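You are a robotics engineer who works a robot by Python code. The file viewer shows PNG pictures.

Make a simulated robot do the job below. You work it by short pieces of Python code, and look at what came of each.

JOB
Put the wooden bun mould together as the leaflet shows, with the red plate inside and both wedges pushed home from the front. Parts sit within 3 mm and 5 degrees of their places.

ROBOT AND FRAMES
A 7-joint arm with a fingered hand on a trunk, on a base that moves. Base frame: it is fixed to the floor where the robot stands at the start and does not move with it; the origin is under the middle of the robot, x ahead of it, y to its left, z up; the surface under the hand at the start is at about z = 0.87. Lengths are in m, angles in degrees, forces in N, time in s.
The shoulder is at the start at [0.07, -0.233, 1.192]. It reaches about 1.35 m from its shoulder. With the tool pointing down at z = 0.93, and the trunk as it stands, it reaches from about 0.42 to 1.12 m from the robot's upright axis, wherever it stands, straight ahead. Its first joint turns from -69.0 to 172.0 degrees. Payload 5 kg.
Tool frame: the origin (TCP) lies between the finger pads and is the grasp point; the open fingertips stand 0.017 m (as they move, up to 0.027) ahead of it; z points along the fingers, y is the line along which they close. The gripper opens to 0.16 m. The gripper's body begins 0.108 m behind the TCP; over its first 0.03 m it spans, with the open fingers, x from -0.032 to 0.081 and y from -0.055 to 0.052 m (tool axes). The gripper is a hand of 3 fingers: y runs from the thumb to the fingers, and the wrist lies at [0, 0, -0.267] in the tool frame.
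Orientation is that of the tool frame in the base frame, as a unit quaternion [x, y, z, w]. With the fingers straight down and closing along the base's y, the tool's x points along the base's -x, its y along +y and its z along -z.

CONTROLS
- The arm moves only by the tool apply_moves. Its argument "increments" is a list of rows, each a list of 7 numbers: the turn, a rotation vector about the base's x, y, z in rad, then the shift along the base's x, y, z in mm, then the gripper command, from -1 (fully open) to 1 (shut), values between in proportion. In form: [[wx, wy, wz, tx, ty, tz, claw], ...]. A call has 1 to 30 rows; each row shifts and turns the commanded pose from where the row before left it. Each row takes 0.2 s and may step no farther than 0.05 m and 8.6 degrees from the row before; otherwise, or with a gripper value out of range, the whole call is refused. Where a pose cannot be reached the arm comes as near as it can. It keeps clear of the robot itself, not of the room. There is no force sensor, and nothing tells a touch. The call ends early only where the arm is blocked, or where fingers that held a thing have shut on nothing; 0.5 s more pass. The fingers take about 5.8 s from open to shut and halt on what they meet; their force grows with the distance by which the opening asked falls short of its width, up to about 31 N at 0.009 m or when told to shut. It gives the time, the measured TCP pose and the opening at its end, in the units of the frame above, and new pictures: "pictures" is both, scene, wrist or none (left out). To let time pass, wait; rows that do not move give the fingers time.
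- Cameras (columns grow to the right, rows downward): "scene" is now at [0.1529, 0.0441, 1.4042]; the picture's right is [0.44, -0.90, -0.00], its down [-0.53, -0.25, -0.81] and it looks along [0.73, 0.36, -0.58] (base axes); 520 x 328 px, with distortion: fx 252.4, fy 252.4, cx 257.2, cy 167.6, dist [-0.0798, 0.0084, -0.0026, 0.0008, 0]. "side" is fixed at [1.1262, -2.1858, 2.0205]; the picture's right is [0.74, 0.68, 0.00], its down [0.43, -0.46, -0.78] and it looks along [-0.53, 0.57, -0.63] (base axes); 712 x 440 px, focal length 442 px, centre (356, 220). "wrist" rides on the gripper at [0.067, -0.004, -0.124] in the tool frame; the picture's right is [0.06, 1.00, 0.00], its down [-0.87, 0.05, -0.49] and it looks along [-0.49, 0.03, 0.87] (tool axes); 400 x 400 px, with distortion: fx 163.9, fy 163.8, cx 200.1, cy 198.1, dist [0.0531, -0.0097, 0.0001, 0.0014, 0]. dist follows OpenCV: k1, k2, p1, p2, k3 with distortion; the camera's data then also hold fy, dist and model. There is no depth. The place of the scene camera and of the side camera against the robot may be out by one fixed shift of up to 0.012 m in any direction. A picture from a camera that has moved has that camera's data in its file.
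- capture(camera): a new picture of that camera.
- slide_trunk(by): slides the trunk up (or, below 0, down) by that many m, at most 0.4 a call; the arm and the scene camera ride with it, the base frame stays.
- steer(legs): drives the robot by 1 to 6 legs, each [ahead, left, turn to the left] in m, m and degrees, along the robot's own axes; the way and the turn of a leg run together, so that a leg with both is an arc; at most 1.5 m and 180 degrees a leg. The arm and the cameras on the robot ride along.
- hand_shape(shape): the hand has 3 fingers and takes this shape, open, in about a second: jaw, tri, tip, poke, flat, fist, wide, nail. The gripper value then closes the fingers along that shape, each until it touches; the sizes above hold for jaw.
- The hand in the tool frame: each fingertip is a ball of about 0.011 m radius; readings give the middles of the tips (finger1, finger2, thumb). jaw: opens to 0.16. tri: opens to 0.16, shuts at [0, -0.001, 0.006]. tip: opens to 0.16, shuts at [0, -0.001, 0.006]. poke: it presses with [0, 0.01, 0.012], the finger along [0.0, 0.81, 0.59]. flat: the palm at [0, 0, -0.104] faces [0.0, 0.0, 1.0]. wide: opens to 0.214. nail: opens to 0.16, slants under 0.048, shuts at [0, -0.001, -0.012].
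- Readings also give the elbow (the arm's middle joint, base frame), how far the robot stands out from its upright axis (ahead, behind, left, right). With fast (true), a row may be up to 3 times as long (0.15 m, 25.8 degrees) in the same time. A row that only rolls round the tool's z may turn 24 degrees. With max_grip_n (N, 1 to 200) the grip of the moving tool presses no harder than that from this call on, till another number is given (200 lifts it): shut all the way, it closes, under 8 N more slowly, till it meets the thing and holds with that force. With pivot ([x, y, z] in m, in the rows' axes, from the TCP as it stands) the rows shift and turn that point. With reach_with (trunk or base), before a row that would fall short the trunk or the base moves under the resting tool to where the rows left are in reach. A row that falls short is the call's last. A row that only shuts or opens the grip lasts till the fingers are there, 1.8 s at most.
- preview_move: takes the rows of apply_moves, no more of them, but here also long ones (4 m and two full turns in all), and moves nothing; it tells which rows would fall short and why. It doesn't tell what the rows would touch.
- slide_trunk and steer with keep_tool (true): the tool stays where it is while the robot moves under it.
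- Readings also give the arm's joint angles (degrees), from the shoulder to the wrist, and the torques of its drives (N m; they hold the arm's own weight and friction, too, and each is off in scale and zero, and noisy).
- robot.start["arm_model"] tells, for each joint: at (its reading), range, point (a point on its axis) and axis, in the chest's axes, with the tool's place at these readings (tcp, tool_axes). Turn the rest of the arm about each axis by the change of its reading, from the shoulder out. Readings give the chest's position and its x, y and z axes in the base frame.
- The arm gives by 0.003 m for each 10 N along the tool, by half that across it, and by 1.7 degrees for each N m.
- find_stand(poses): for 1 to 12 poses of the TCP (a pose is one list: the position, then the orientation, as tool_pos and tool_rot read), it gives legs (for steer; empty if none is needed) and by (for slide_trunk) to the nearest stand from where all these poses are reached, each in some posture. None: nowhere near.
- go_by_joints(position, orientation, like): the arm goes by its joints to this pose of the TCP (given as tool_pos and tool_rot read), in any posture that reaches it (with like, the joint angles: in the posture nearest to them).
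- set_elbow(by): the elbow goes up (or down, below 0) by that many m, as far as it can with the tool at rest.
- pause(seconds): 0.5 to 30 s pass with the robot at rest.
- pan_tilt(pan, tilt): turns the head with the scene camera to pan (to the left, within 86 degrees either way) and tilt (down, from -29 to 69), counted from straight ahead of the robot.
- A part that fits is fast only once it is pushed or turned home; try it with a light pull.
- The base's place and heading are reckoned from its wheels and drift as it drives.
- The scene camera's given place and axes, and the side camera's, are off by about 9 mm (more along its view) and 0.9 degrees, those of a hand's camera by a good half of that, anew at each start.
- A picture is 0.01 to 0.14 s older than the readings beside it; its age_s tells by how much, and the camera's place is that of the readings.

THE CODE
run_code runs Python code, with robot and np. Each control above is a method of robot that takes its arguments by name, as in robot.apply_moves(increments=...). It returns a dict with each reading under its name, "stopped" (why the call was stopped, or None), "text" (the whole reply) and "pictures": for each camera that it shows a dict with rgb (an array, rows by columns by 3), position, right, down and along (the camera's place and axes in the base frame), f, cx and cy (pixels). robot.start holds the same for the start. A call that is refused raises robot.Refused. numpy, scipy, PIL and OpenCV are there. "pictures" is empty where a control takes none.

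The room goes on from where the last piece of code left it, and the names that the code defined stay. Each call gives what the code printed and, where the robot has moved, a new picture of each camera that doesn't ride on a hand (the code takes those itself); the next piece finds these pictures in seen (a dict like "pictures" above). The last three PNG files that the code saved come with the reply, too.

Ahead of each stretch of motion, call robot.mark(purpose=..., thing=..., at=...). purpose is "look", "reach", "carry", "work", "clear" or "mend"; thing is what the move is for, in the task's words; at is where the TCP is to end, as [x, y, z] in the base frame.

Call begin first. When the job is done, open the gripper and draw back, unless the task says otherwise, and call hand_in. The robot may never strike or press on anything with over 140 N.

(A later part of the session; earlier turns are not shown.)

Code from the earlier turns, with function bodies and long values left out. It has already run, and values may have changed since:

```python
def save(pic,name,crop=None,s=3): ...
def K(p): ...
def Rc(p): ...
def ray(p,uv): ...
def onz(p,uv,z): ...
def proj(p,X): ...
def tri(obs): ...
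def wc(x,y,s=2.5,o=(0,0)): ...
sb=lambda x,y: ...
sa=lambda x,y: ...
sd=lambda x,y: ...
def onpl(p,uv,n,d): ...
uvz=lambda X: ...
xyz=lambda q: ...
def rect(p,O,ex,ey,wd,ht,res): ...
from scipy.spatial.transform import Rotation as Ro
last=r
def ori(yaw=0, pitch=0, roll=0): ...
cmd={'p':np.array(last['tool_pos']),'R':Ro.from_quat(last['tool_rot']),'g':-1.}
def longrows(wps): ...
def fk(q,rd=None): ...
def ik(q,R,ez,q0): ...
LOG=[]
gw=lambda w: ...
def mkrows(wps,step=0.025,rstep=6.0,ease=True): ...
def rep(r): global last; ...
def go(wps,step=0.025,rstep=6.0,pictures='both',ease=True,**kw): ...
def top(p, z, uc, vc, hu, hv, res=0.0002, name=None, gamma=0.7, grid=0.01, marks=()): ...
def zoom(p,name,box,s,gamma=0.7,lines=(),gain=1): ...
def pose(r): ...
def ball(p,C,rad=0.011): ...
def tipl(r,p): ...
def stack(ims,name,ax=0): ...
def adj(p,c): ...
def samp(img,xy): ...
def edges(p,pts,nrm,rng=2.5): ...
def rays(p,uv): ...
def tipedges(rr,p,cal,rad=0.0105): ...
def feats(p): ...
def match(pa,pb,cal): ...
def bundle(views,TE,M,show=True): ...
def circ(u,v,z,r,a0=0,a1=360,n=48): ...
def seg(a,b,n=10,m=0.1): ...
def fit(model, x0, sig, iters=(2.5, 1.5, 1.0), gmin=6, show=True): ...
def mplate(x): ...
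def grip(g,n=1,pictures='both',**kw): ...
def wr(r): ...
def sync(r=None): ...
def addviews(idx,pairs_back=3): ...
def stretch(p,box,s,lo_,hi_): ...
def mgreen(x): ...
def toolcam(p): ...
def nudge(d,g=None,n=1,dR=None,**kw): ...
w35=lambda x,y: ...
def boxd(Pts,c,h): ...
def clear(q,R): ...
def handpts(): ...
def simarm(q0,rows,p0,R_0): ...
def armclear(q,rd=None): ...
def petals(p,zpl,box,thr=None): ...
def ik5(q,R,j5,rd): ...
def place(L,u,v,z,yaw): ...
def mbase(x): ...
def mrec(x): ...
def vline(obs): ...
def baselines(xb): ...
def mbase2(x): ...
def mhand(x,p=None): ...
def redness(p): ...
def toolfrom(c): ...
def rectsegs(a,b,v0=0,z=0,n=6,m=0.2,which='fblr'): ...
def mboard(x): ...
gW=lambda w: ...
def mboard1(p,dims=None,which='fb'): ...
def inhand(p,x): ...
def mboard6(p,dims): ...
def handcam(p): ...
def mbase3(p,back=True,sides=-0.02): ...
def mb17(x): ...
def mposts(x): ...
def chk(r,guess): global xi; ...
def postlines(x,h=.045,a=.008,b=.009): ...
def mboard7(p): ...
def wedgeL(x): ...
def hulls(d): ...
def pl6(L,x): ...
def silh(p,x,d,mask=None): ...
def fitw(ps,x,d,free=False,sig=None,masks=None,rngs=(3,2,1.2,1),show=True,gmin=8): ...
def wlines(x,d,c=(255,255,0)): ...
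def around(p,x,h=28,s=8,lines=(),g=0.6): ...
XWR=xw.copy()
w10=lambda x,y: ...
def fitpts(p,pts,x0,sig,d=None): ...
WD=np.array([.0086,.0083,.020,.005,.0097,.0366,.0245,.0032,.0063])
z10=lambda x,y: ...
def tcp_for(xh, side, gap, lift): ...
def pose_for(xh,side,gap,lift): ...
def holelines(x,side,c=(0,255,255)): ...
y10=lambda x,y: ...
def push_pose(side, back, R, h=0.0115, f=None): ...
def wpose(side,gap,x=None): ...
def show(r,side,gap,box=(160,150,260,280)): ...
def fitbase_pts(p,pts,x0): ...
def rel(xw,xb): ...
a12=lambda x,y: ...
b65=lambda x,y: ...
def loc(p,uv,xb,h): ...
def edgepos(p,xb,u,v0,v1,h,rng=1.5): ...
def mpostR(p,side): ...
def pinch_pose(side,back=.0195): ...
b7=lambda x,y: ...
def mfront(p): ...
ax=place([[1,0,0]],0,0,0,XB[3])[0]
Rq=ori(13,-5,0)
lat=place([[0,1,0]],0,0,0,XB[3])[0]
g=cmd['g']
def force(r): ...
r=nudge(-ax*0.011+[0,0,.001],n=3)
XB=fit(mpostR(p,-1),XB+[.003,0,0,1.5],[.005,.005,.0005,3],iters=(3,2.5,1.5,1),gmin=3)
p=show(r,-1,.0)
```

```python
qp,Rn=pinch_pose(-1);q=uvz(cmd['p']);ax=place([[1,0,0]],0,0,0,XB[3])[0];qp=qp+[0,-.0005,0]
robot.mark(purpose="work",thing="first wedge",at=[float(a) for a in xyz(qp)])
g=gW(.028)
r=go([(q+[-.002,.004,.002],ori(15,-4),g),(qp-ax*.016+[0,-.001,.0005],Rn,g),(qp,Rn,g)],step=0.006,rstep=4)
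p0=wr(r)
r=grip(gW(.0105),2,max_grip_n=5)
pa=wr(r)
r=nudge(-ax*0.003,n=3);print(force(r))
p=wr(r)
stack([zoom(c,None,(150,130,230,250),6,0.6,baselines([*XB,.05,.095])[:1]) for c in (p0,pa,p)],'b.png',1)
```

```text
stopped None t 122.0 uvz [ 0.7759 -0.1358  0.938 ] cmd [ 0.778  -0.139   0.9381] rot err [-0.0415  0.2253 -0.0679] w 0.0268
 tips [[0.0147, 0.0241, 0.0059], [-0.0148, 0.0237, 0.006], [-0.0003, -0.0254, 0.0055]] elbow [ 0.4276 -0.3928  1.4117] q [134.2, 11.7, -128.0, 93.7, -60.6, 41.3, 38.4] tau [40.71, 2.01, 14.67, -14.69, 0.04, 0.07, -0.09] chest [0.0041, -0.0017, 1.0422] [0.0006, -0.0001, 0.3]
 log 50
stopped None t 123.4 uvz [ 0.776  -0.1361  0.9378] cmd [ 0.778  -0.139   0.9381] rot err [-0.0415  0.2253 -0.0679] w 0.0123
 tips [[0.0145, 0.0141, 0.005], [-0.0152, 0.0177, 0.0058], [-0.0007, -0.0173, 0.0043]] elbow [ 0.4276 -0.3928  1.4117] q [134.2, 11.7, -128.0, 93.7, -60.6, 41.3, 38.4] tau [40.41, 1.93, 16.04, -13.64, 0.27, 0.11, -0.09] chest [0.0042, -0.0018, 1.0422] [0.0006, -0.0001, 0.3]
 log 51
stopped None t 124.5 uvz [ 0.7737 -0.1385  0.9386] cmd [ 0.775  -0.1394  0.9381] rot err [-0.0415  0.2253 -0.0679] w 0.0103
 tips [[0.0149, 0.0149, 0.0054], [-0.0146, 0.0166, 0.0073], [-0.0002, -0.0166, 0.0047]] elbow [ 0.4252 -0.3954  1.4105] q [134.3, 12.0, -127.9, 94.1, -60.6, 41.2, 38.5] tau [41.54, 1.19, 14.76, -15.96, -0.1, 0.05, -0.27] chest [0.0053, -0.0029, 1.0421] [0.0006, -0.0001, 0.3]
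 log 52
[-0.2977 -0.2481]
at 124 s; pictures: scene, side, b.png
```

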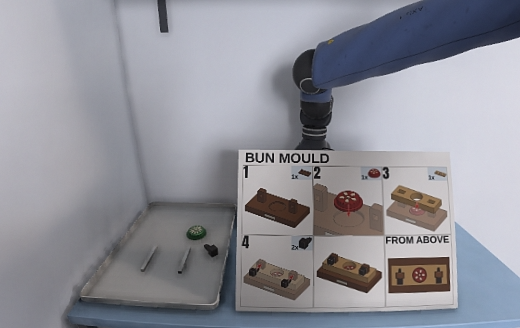

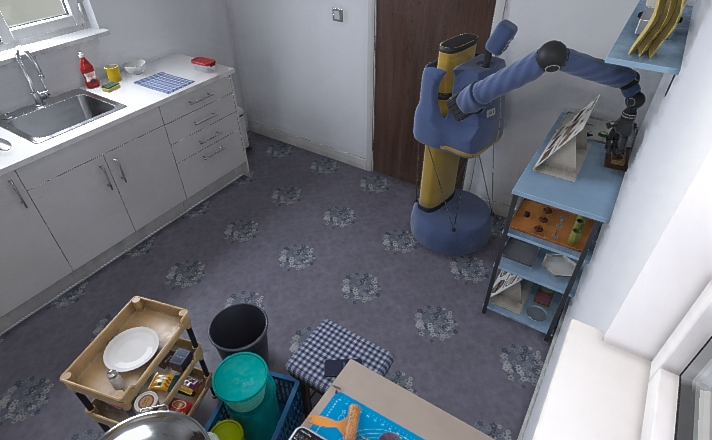

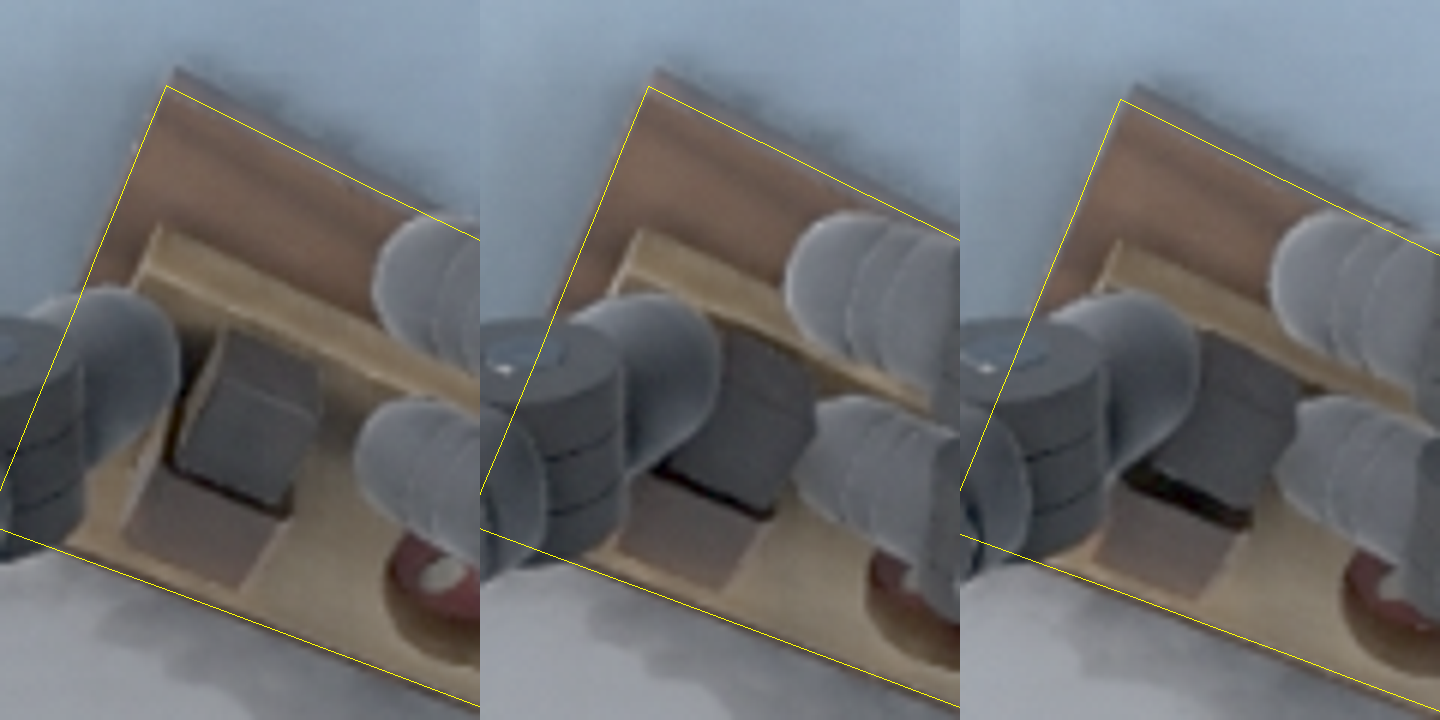

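```python
r=nudge(ax*0.005,n=3);print(force(r))
pa=wr(r)
robot.mark(purpose="clear",thing="first wedge",at=[float(a) for a in xyz((0.765,-0.13,0.972))])
r=grip(gW(.028),1)
p=wr(r)
stack([zoom(c,None,(150,130,230,250),8,0.6) for c in (pa,p)],'b.png',1)
print('post front',edgepos(p,XB,-.008,-.067,-.053,.045,1),'head front',edgepos(p,XB,-.0085,-.066,-.054,.042,1),'head back',edgepos(p,XB,-.0255,-.067,-.055,.042,1.5))
# hand camera box and leaflet edge
S=LOG[12]['pictures']['scene'];t_,Rt=pose(LOG[12])
def cambox(t_,Rt):
    a=np.array([-.49,0,.87]);d=np.array([-.87,0,-.49]);c=np.array([.067,0,-.126])
    B=np.array([c+d*i*.011+np.array([0,j*.011,0])-a*k*.02 for i in(-1,1) for j in(-1,1) for k in(0,1)])
    return uvz(t_+B@Rt.T)
B=cambox(t_,Rt)
zoom(S,'a.png',(140,130,260,260),8,0.7,[(B[[0,1,3,2,0,4,5,7,6,4,5,1,3,7,6,2]],(255,255,0))]+tipl(LOG[12],S)+[(np.array([(0.6295,.034,1.1343),(0.4771,.034,.87)]),(0,255,0))])
for y,pi,ro in [(43.4,0,0),(43.4,-3,-1),(41,-3,-1),(41,-4,-1.5)]:
    R=ori(y,pi,ro);B=cambox(xyz((.626,.1027,.895)),R.as_matrix());print(y,pi,ro,B[B[:,1].argmin()],uvz(R.apply([[.015,.016,.006],[-.015,.016,.006],[0,-.019,.005]]))[:,2])
```

```text
stopped None t 125.6 uvz [ 0.7777 -0.1364  0.9375] cmd [ 0.7799 -0.1387  0.9381] rot err [-0.0415  0.2253 -0.0679] w 0.0123
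 tips [[0.0144, 0.0158, 0.0064], [-0.0148, 0.017, 0.0057], [-0.0002, -0.0166, 0.0047]] elbow [ 0.4277 -0.3911  1.4104] q [134.1, 11.7, -128.0, 93.5, -60.7, 41.3, 38.2] tau [40.24, 1.67, 15.04, -14.9, 0.3, -0.32, -0.21] chest [0.0052, -0.003, 1.042] [0.0006, -0.0001, 0.3]
 log 53
[1.4904 0.5058]
stopped None t 126.7 uvz [ 0.778  -0.1363  0.9375] cmd [ 0.7799 -0.1387  0.9381] rot err [-0.0415  0.2253 -0.0679] w 0.0277
 tips [[0.0149, 0.024, 0.0061], [-0.0153, 0.0235, 0.007], [0.0006, -0.0261, 0.0044]] elbow [ 0.4277 -0.3911  1.4104] q [134.1, 11.7, -128.0, 93.5, -60.7, 41.3, 38.2] tau [41.22, 2.71, 14.17, -15.02, -0.05, -0.05, -0.17] chest [0.0053, -0.003, 1.042] [0.0006, -0.0001, 0.3]
 log 54
post front -7.41 head front -7.59 head back -25.52
43.4 0 0 [0.5708 0.0354 1.033 ] [-0.006 -0.006 -0.005]
43.4 -3 -1 [0.5745 0.0422 1.0375] [-0.0055 -0.0071 -0.0047]
41 -3 -1 [0.572  0.0444 1.0375] [-0.0055 -0.0071 -0.0047]
41 -4 -1.5 [0.5731 0.0469 1.0389] [-0.0054 -0.0074 -0.0045]
at 127 s; pictures: scene, side, b.png, a.png
```

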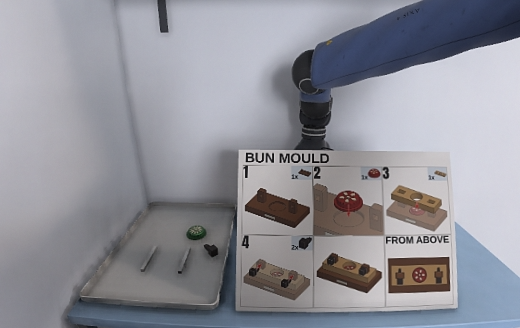

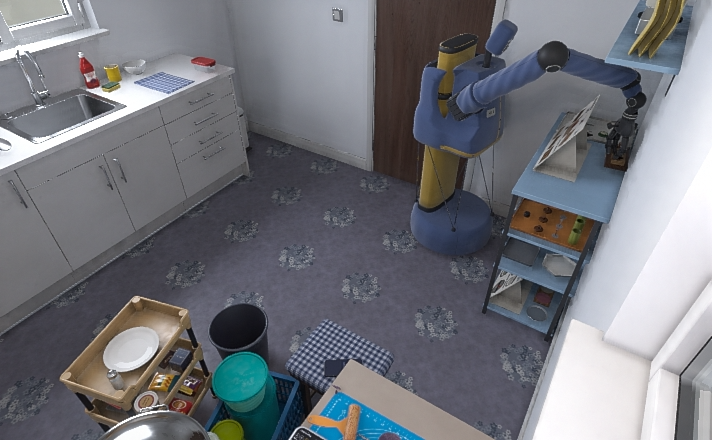

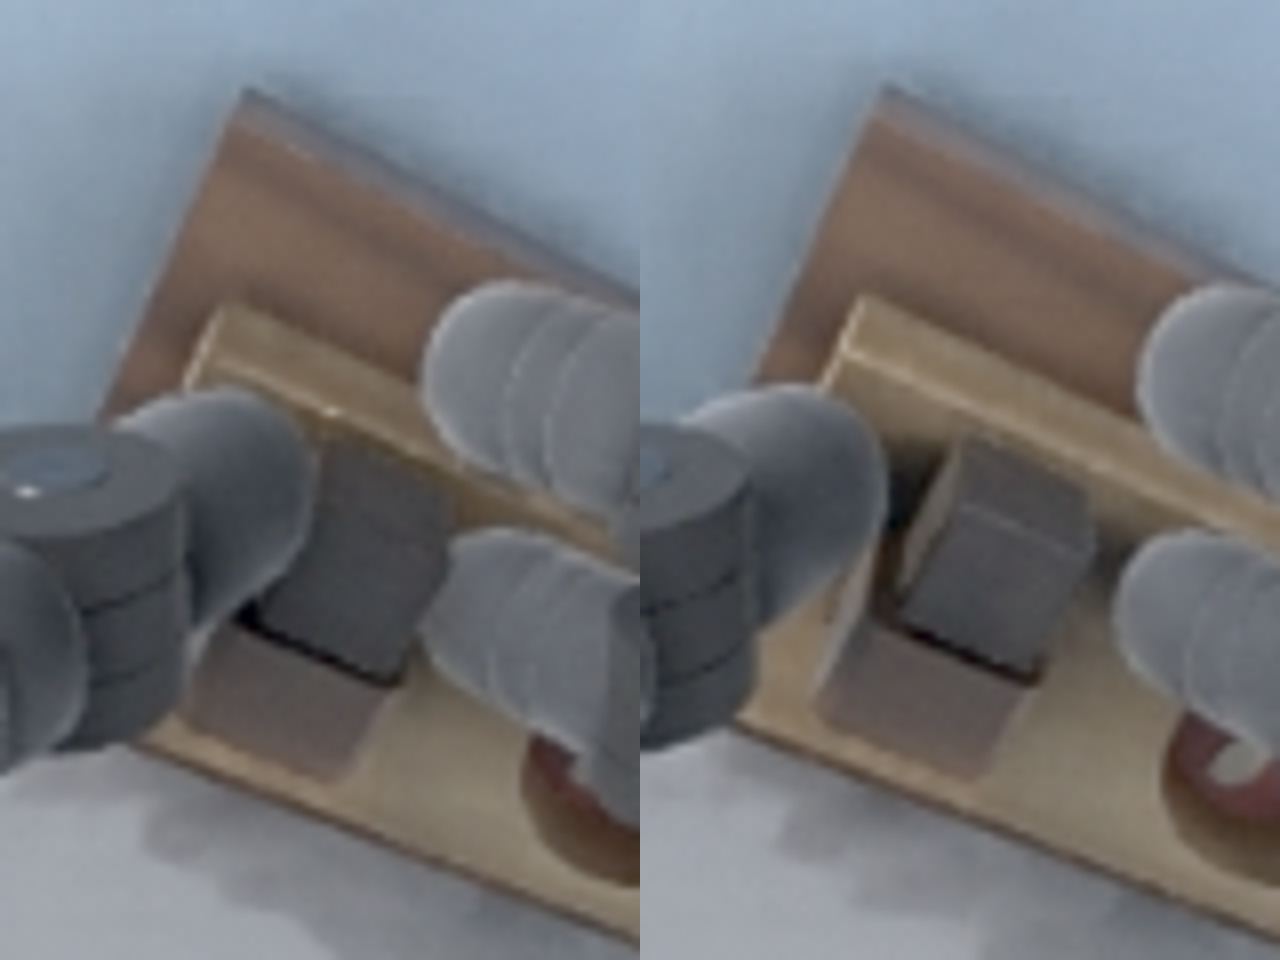

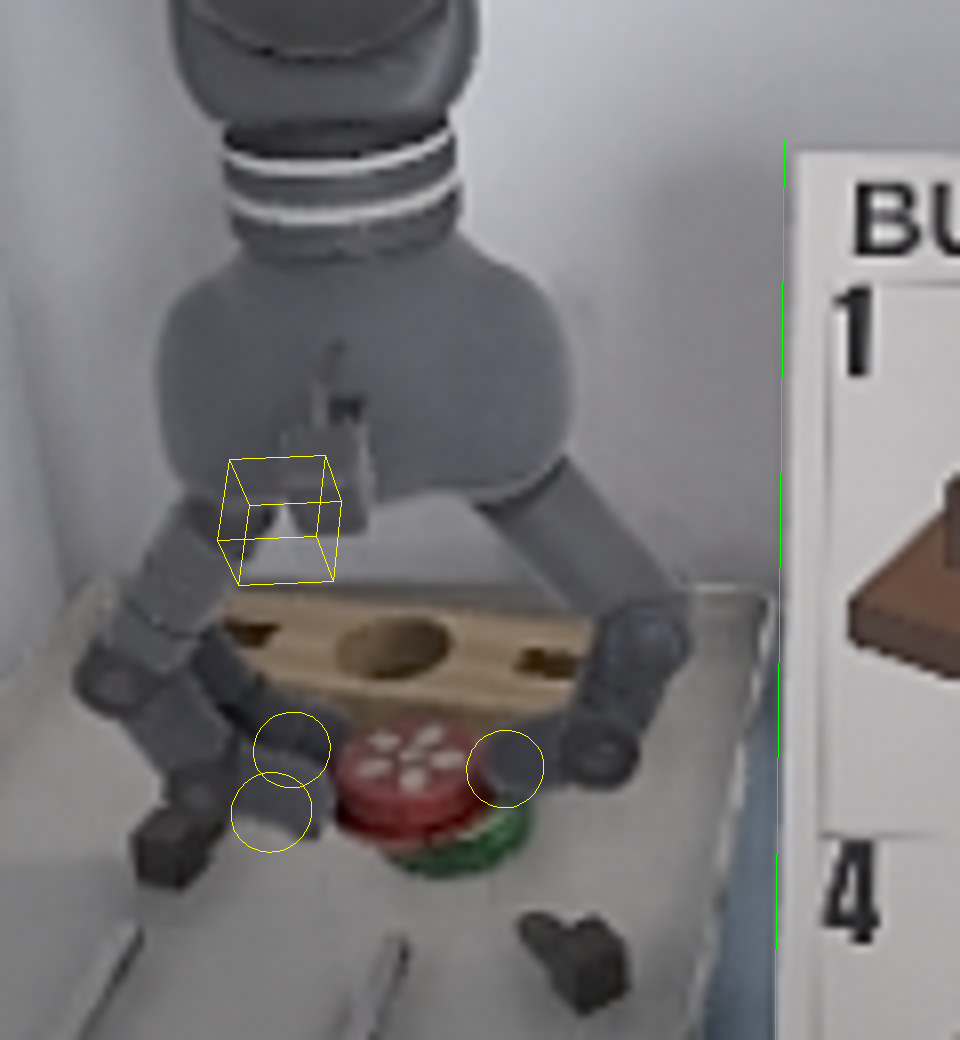

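```python
Rg=ori(43.2,-4,-0.5);g=gW(.028);q=uvz(cmd['p'])
wps=[(q+[-.006,0,.022],Rn,g),((0.757,-0.10,0.975),Rn,g),((0.745,0.05,0.972),ori(34,-1),g),((0.70,0.128,0.96),ori(40,-3),g),((0.64,0.122,0.94),Rg,g),((0.626,0.108,0.92),Rg,g)]
rows=mkrows(wps,0.025)[0];pp=cmd['p'].copy();RR=cmd['R'];o=[]
n_=np.array([-.866,0,.5]);e_=np.array([.5,0,.866])
def leafd(B):
    d=B-[0.5533,-.175,1.002];return boxd(np.c_[d@n_,d[:,1],d@e_],np.zeros(3),[.002,.209,.153]).min()
for row in rows:
    pp=pp+np.array(row[3:6])/1000;RR=Ro.from_rotvec(row[:3])*RR;o.append(leafd(cambox(pp,RR.as_matrix())))
print(np.round(o,3),min(min(armclear(x_)) for x_ in simarm(last['joint angles'],rows,0,0)))
assert min(o)>0.011
robot.mark(purpose="reach",thing="second wedge",at=[float(a) for a in xyz((0.626,0.1027,0.896))])
r=go(wps,step=0.025)
p=wr(r);C55=p
xw,_=fitw([p],XWR,WD,sig=[.005,.005,.0002,8])
zoom(p,'a.png',(0,0,400,300),3.5,0.7,wlines(xw,WD)+[(seg((0.56,.034,1.0137),(0.4771,.034,.87),20,0),(0,255,0))])
zoom(r['pictures']['scene'],'b.png',(160,130,280,270),8,0.7)
```

```text
[0.081 0.069 0.055 0.049 0.047 0.047 0.046 0.046 0.045 0.044 0.041 0.042 0.046 0.045 0.037 0.031 0.028 0.021 0.017] 0.034
stopped None t 130.9 uvz [0.6245 0.1087 0.9199] cmd [0.626 0.108 0.92 ] rot err [ 0.0863 -0.1364  0.0017] w 0.028
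 tips [[0.0149, 0.024, 0.0061], [-0.0153, 0.0235, 0.007], [0.0006, -0.0261, 0.0044]] elbow [ 0.4424 -0.2494  1.4242] q [134.6, -2.5, -112.6, 101.9, -59.3, 41.3, 52.4] tau [33.83, 10.77, 15.19, -13.96, -0.38, 0.13, -0.03] chest [0.0042, -0.0007, 1.0405] [0.0006, -0.0001, 0.3]
 log 55
fit [ 0.6255  0.1015  0.8743 43.1521  0.0086  0.0083  0.02    0.005   0.0097  0.0366  0.0245  0.0032  0.0063] 
 sd [0.0002 0.0001 0.0003 0.2473 0.     0.     0.     0.     0.     0.     0.     0.     0.    ] rms px 0.2840907669022416 [8, 8, 6, 6, 4, 8, 8, 8, 6, 8, 3, 8, 8]
at 131 s; pictures: scene, side, a.png, b.png
```

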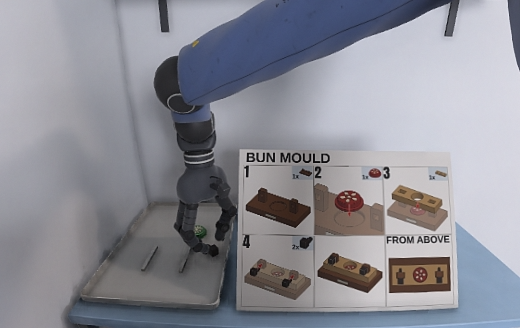

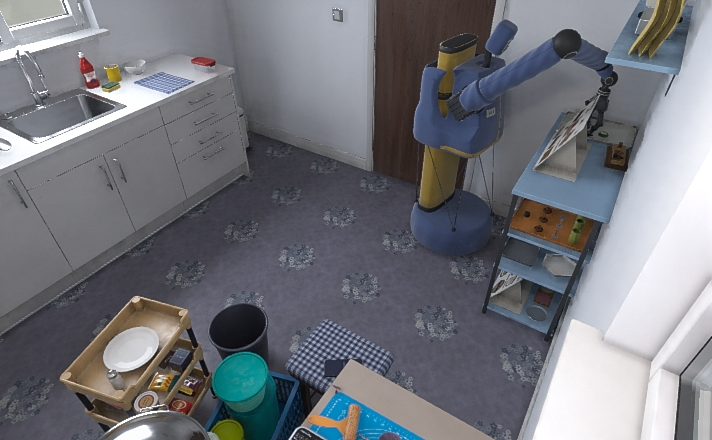

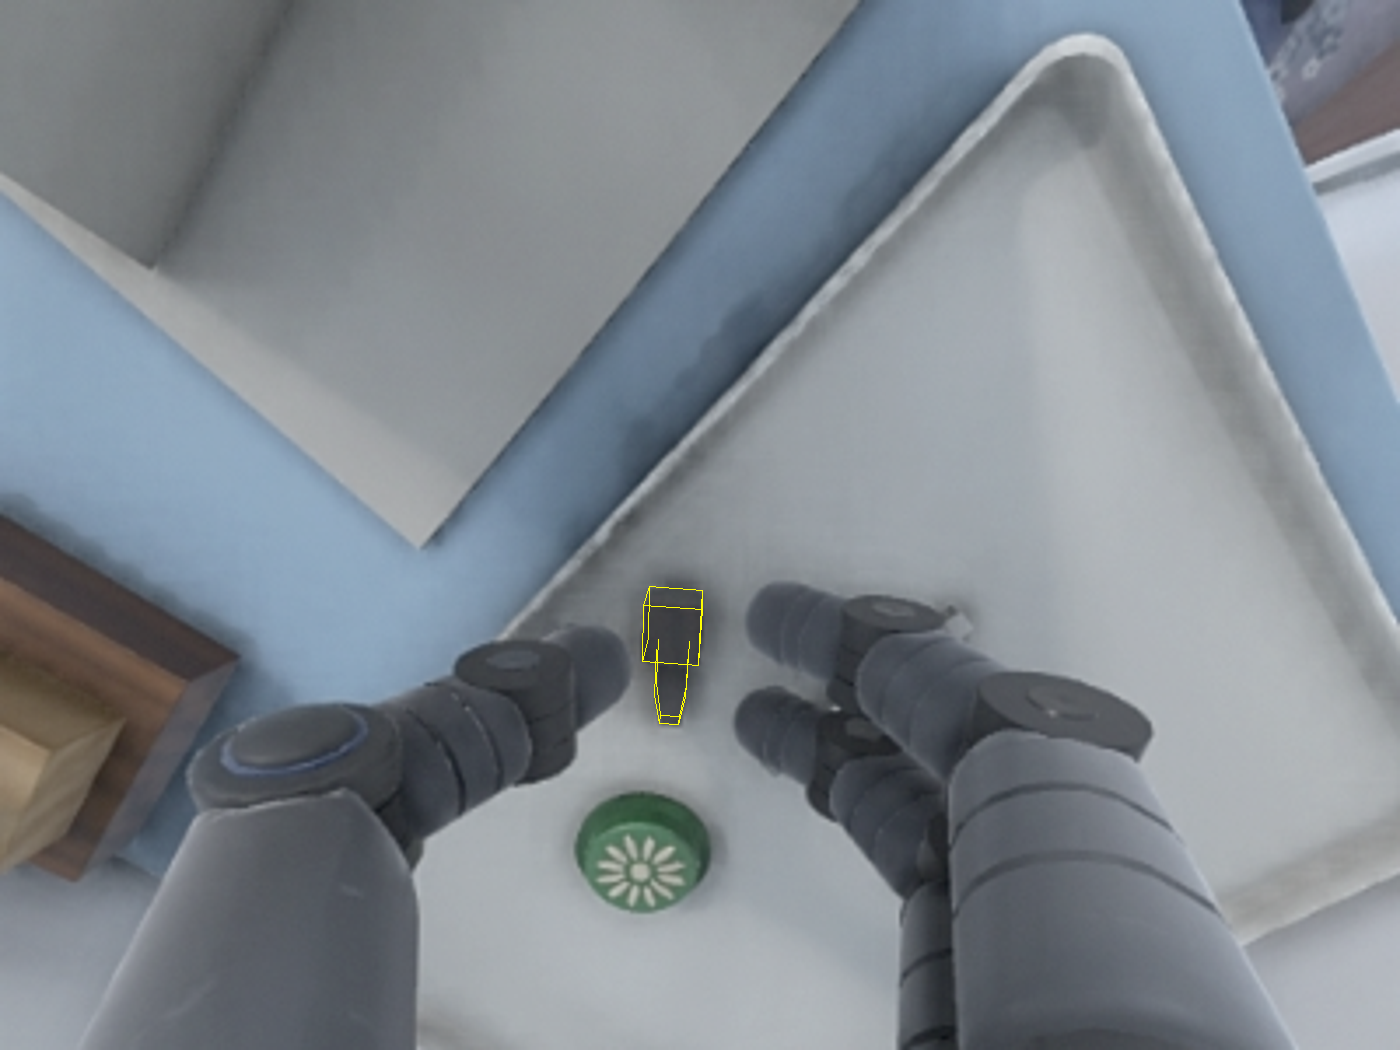

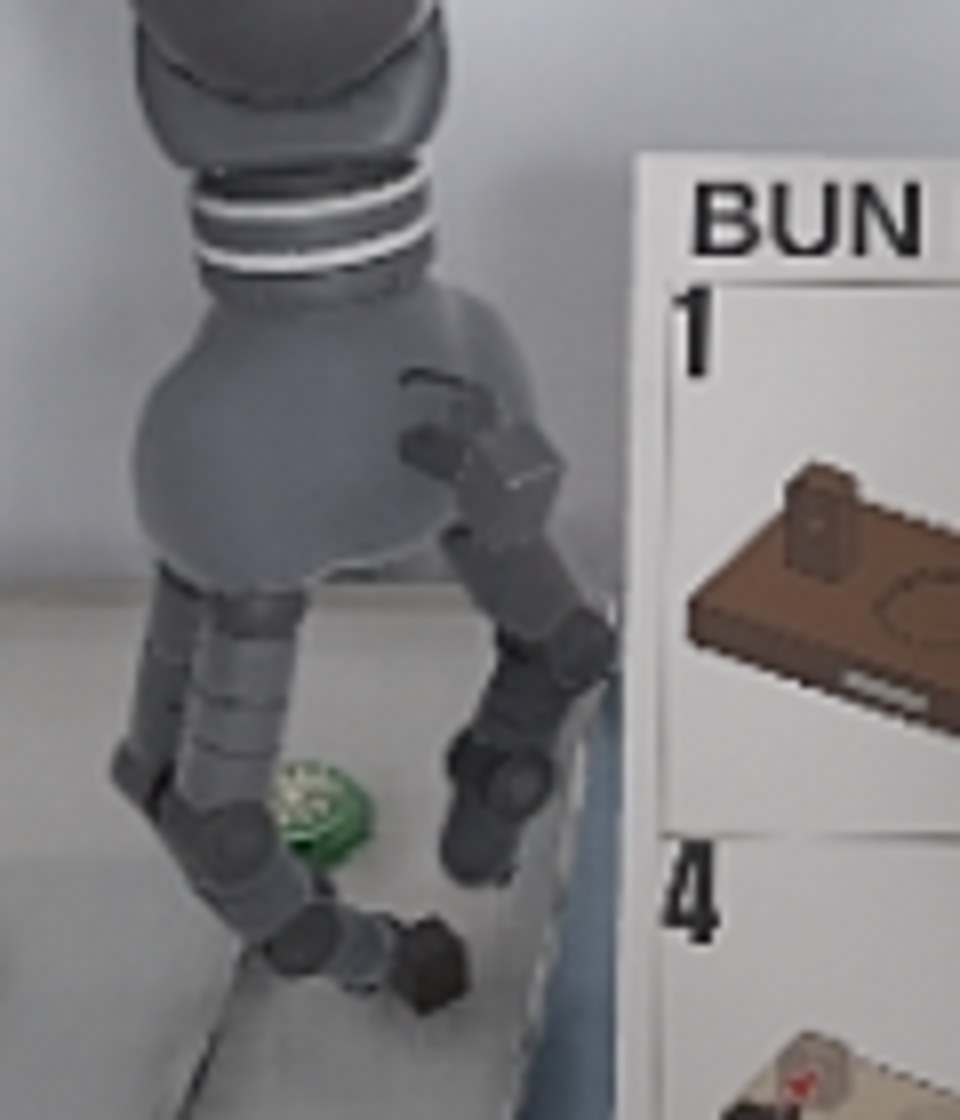

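```python
t_=uvz(toolfrom(p)[0]);print(t_)
q=place([[-.0005,-.0007,0]],0.6259,0.1024,0.8957,43.2)[0]+[.0006,-.0003,0]
r=go([(q+[0,.0005,.014],Rg,g),(q,Rg,g)],step=0.006)
p=wr(r)
def headline(x): return [(pl6(np.array([(-WD[0],WD[1],WD[2]),(WD[0],WD[1],WD[2]),(WD[0],-WD[1],WD[2]),(-WD[0],-WD[1],WD[2]),(-WD[0],WD[1],WD[2])]),x),(255,255,0))]
t_=uvz(toolfrom(p)[0]);print(t_)
ideal=[*place([[.0006,.0007,0]],t_[0],t_[1],0.873,43.2)[0],43.2]
stack([zoom(p,None,(165,160,230,230),10,0.6,headline(ideal),1.3),stretch(p,(165,160,230,230),10,15,100)],'a.png',1)
zoom(r['pictures']['scene'],'b.png',(160,130,280,270),6,0.7)
```

```text
[0.6238 0.1073 0.9196]
stopped None t 132.6 uvz [0.6265 0.1017 0.8964] cmd [0.6266 0.1012 0.8957] rot err [ 0.4484 -0.1461 -0.0062] w 0.028
 tips [[0.0149, 0.024, 0.0061], [-0.0153, 0.0235, 0.007], [0.0002, -0.025, 0.0061]] elbow [ 0.4541 -0.2544  1.4137] q [132.9, -2.1, -113.2, 102.9, -58.8, 39.0, 52.7] tau [35.49, 8.33, 13.13, -11.07, -0.76, 0.25, -0.21] chest [0.0044, -0.0008, 1.0406] [0.0006, -0.0001, 0.3]
 log 56
[0.6259 0.1019 0.895 ]
at 133 s; pictures: scene, side, a.png, b.png
```

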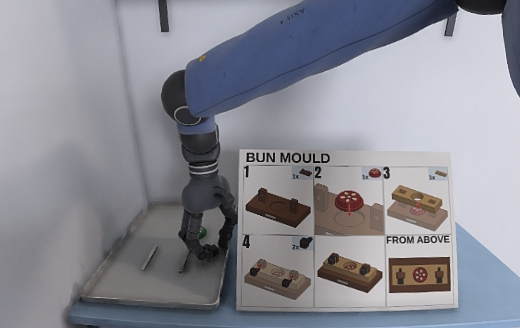

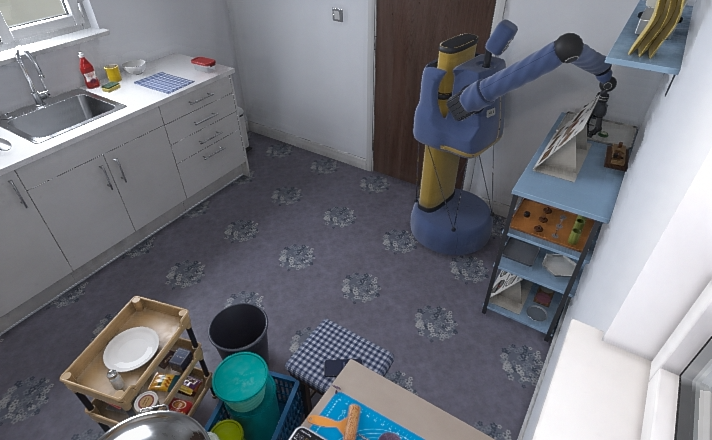

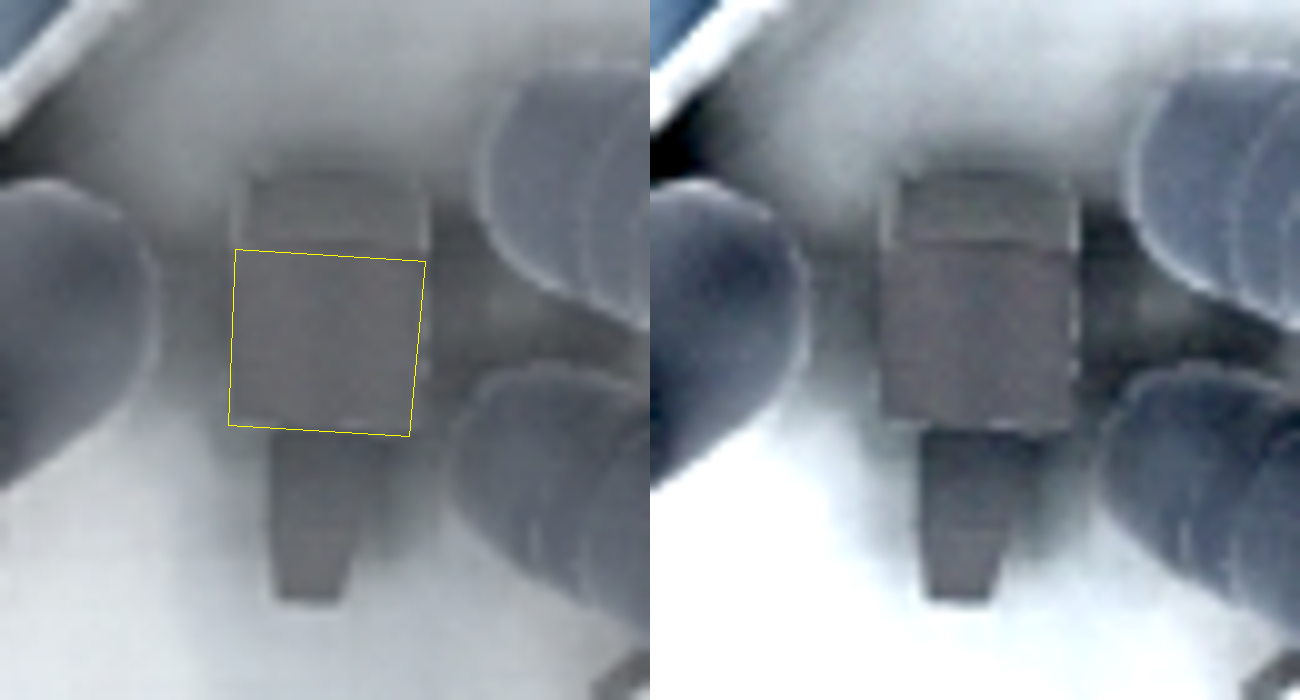

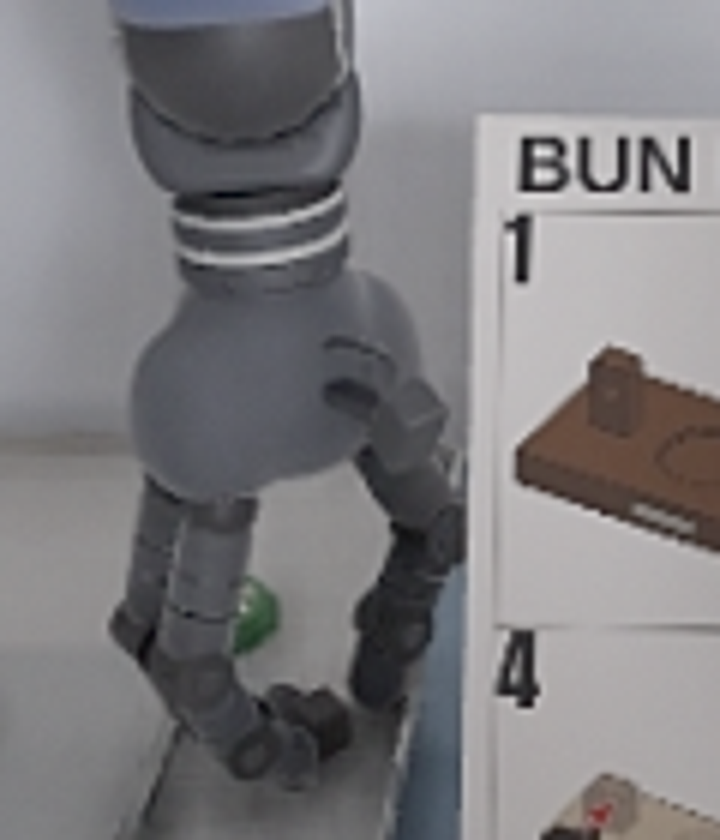

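```python
r=nudge(place([[-.001,.0003,0]],0,0,0,43.2)[0],dR=(0,0,1.2),g=gW(.022),pictures='none',max_grip_n=10)
r=grip(1,2)
pa=handcam(wr(r))
robot.mark(purpose="carry",thing="second wedge",at=[float(a) for a in xyz((0.757,-0.02,0.937))])
q=uvz(cmd['p'])
r=go([(q+[0,.001,.008],cmd['R'],1),(q+[.003,.008,.025],cmd['R'],1)],step=0.006)
pb=handcam(wr(r))
stack([stretch(pa,(165,160,230,230),10,15,110),stretch(pb,(165,160,230,230),10,15,110)],'a.png',1)
```

```text
stopped None t 133.2 uvz [0.6256 0.1019 0.8956] cmd [0.6257 0.1008 0.8957] rot err [ 0.118  -0.0951  0.236 ] w 0.0235
 tips [[0.0153, 0.0195, 0.0049], [-0.0148, 0.0177, 0.0049], [-0.0007, -0.018, 0.0032]] elbow [ 0.4533 -0.2516  1.4092] q [133.1, -2.3, -113.4, 103.0, -58.8, 39.1, 51.4] tau [34.22, 10.47, 14.11, -13.69, -0.13, 0.02, -0.1] chest [0.0044, -0.001, 1.0405] [0.0006, -0.0001, 0.3]
stopped stopped in row 1: the held thing left the tool; the commanded pose is now the measured one t 134.8 uvz [0.6257 0.1021 0.8956] cmd [0.6257 0.1008 0.8957] rot err [0.0836 0.0142 0.2337] w 0.0095
 tips [[0.0147, 0.0078, 0.0059], [-0.0147, 0.0168, 0.0057], [0.0003, -0.0185, 0.0052]] elbow [ 0.4553 -0.2549  1.4125] q [133.1, -2.3, -113.4, 103.0, -58.8, 39.1, 51.4] tau [34.98, 9.75, 15.3, -12.68, -0.24, 0.17, -0.12] chest [0.0045, -0.0008, 1.0406] [0.0006, -0.0001, 0.3]
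 log 57
stopped None t 136.7 uvz [0.6271 0.1105 0.9202] cmd [0.6287 0.1088 0.9207] rot err [0.0836 0.0142 0.2337] w 0.0093
 tips [[0.0143, 0.0053, 0.0036], [-0.0152, 0.0168, 0.0058], [0.0001, -0.0162, 0.0036]] elbow [ 0.4415 -0.2495  1.4232] q [134.5, -2.7, -112.6, 101.1, -60.0, 41.5, 50.2] tau [34.62, 9.44, 14.75, -14.03, -0.38, 0.12, -0.14] chest [0.0044, -0.0008, 1.0406] [0.0006, -0.0001, 0.3]
 log 58
at 137 s; pictures: scene, side, a.png
```

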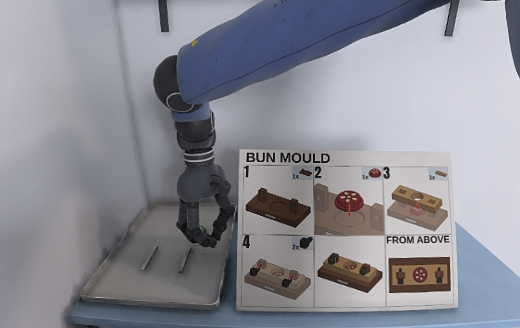

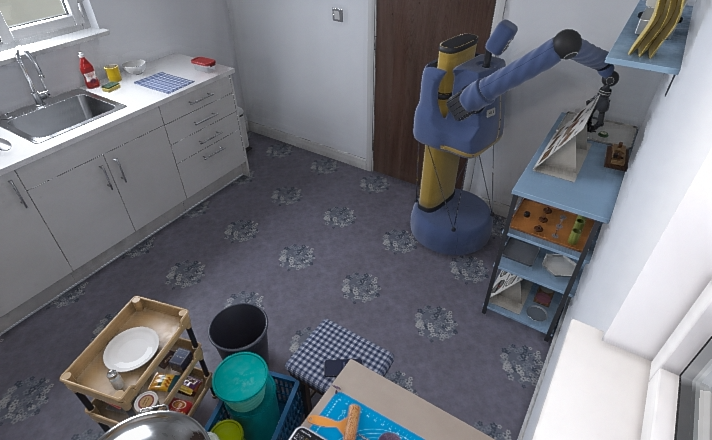

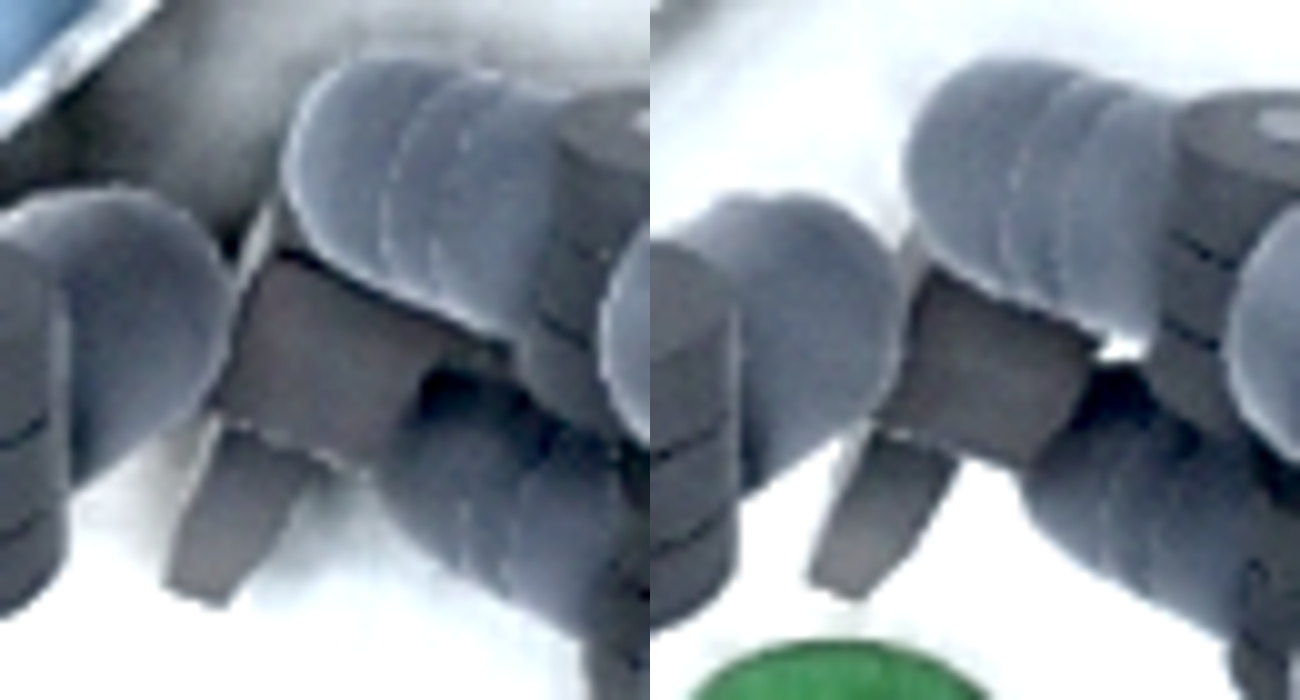

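```python
cmd['p']=cmd['p']+xyz((0,.0013,-.0001));cmd['R']=Ro.from_quat(LOG[57]['tool_rot'])
xa=fitpts(pa,dict(br=y10(277,256),bl=y10(450,330),fr=y10(209,412),tr=y10(163,590),tl=y10(224,611)),[.003,0,-.0222,-22,-3.7,1.5],np.array([.005,.005,.0005,10,4,4]))
xh=fitpts(pb,dict(br=z10(932,268),bl=z10(1103,338),fr=z10(868,420),fl=z10(1030,483),tr=z10(806,584),tl=z10(862,603)),xa,np.array([.005,.005,.0007,10,6,4]))
print('tips',pl6(np.array([[WD[5],0,0]]),xa),pl6(np.array([[WD[5],0,0]]),xh))
stack([zoom(pa,None,(165,160,230,230),10,0.6,wlines(xa,WD),1.2),zoom(pb,None,(165,160,230,230),10,0.6,wlines(xh,WD),1.2)],'a.png',1)
stretch(r['pictures']['scene'],(170,195,245,265),12,0,140).save('b.png')
```

```text
pose [  0.005    0.0017  -0.0222 -20.4672  -3.0407   3.1321] res [ 0.2 -0.1  0.  -0.2 -0.3  0.3  0.3 -0.1 -0.3 -0. ]
pose [  0.0048   0.0008  -0.0224 -21.265   -1.6832  -1.8736] res [ 0.5 -0.1  0.3 -0.3 -0.7  0.3 -0.6  0.1  0.2 -0.   0.2  0. ]
tips [[ 0.0393 -0.0111 -0.0203]] [[ 0.0389 -0.0125 -0.0213]]
at 137 s; pictures: a.png, b.png
```

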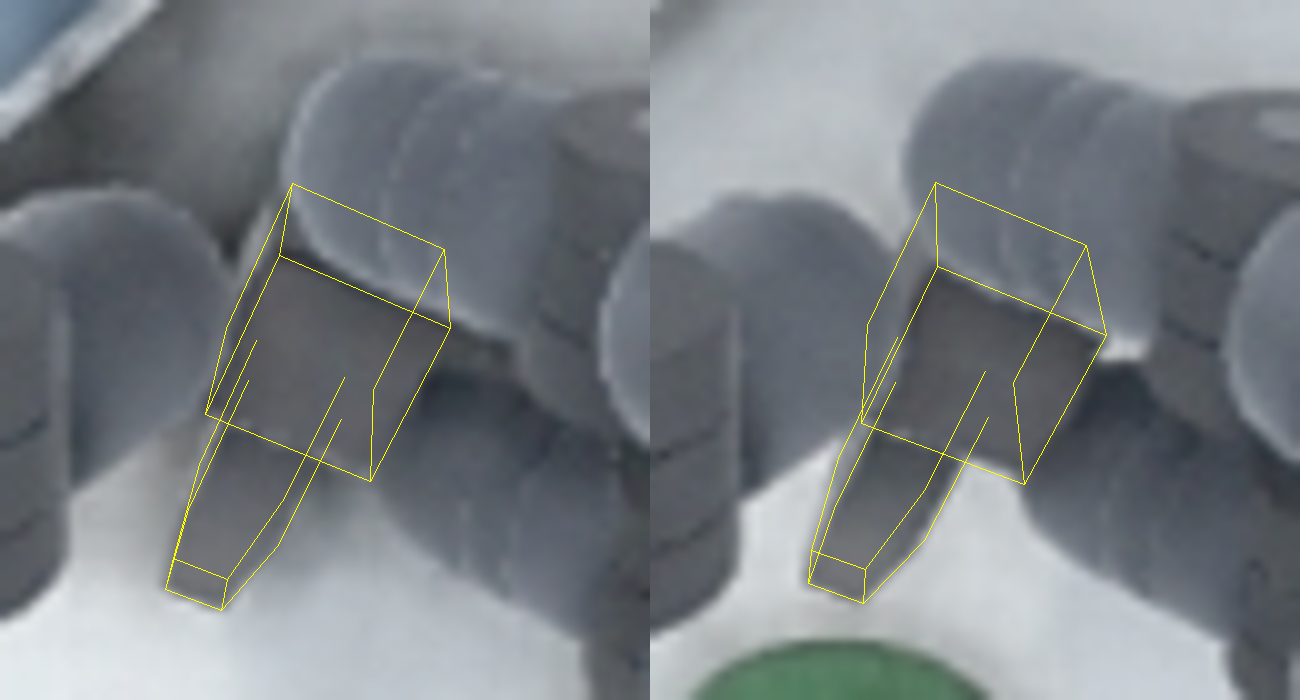

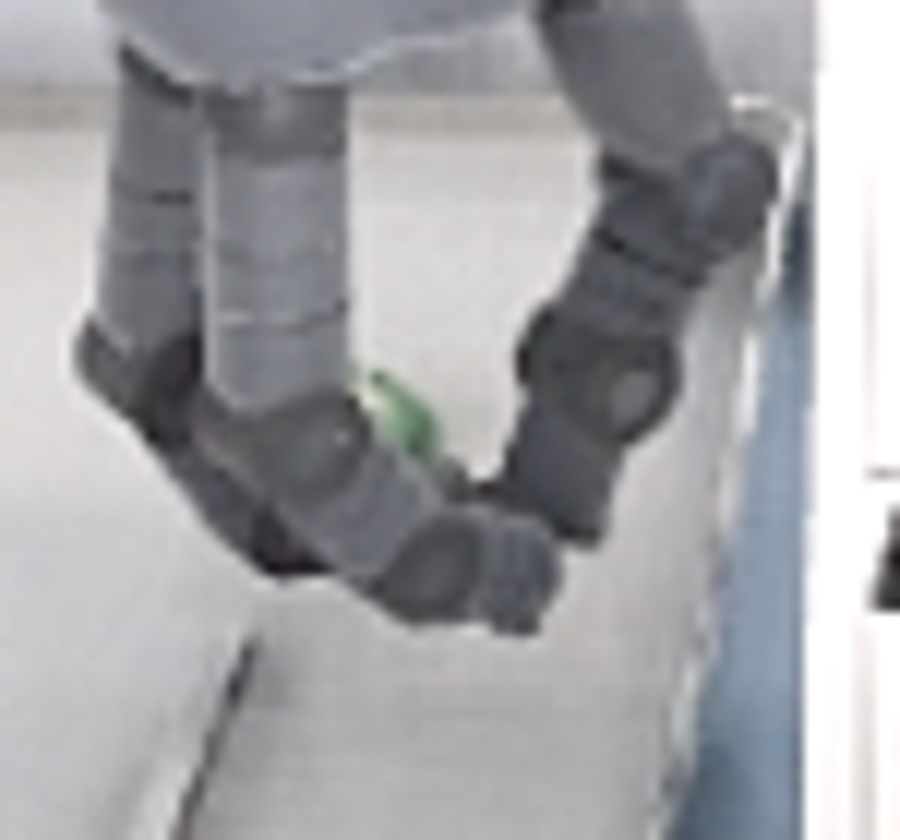

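```python
q,Rw=pose_for(xh,1,0.006,0.005);print(q)
wps=[((0.66,0.12,0.945),ori(41,-3),1),((0.72,0.075,0.955),ori(34,-1),1),((q[0]-.002,q[1]+.008,0.952),Rw,1),(q,Rw,1)]
rows=mkrows(wps,0.016)[0];pp=cmd['p'].copy();RR=cmd['R'];o=[]
for row in rows:
    pp=pp+np.array(row[3:6])/1000;RR=Ro.from_rotvec(row[:3])*RR;o.append(leafd(cambox(pp,RR.as_matrix())))
print(min(o));assert min(o)>0.012
r=go(wps,step=0.016)
p=wr(r);pb=handcam(p);print(armclear(r['joint angles']),uvz(toolfrom(p)[0]))
zoom(p,'a.png',(50,110,250,280),6,0.7,postlines(XB)+holelines(XB,1)+baselines([*XB,.05,.095])[:1])
stack([stretch(pb,(155,160,225,260),10,10,130),zoom(pb,None,(155,160,225,260),10,0.6,wlines(xh,WD))],'b.png',1)
```

```text
[ 0.734  -0.0238  0.9411]
0.018679792380671408
stopped None t 140.4 uvz [ 0.7337 -0.0244  0.9411] cmd [ 0.734  -0.0238  0.9411] rot err [-0.2034  0.03   -0.1812] w 0.0087
 tips [[0.0146, 0.0045, 0.0054], [-0.0152, 0.0168, 0.0058], [0.0001, -0.0162, 0.0036]] elbow [ 0.4403 -0.3537  1.411 ] q [133.3, 7.8, -119.8, 96.7, -60.4, 40.2, 50.3] tau [39.97, 5.14, 15.71, -14.02, -0.27, -0.01, -0.37] chest [0.0054, -0.0021, 1.0411] [0.0006, -0.0001, 0.3]
 log 59
(0.085, 0.043) [ 0.7335 -0.0255  0.9413]
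at 140 s; pictures: scene, side, a.png, b.png
```

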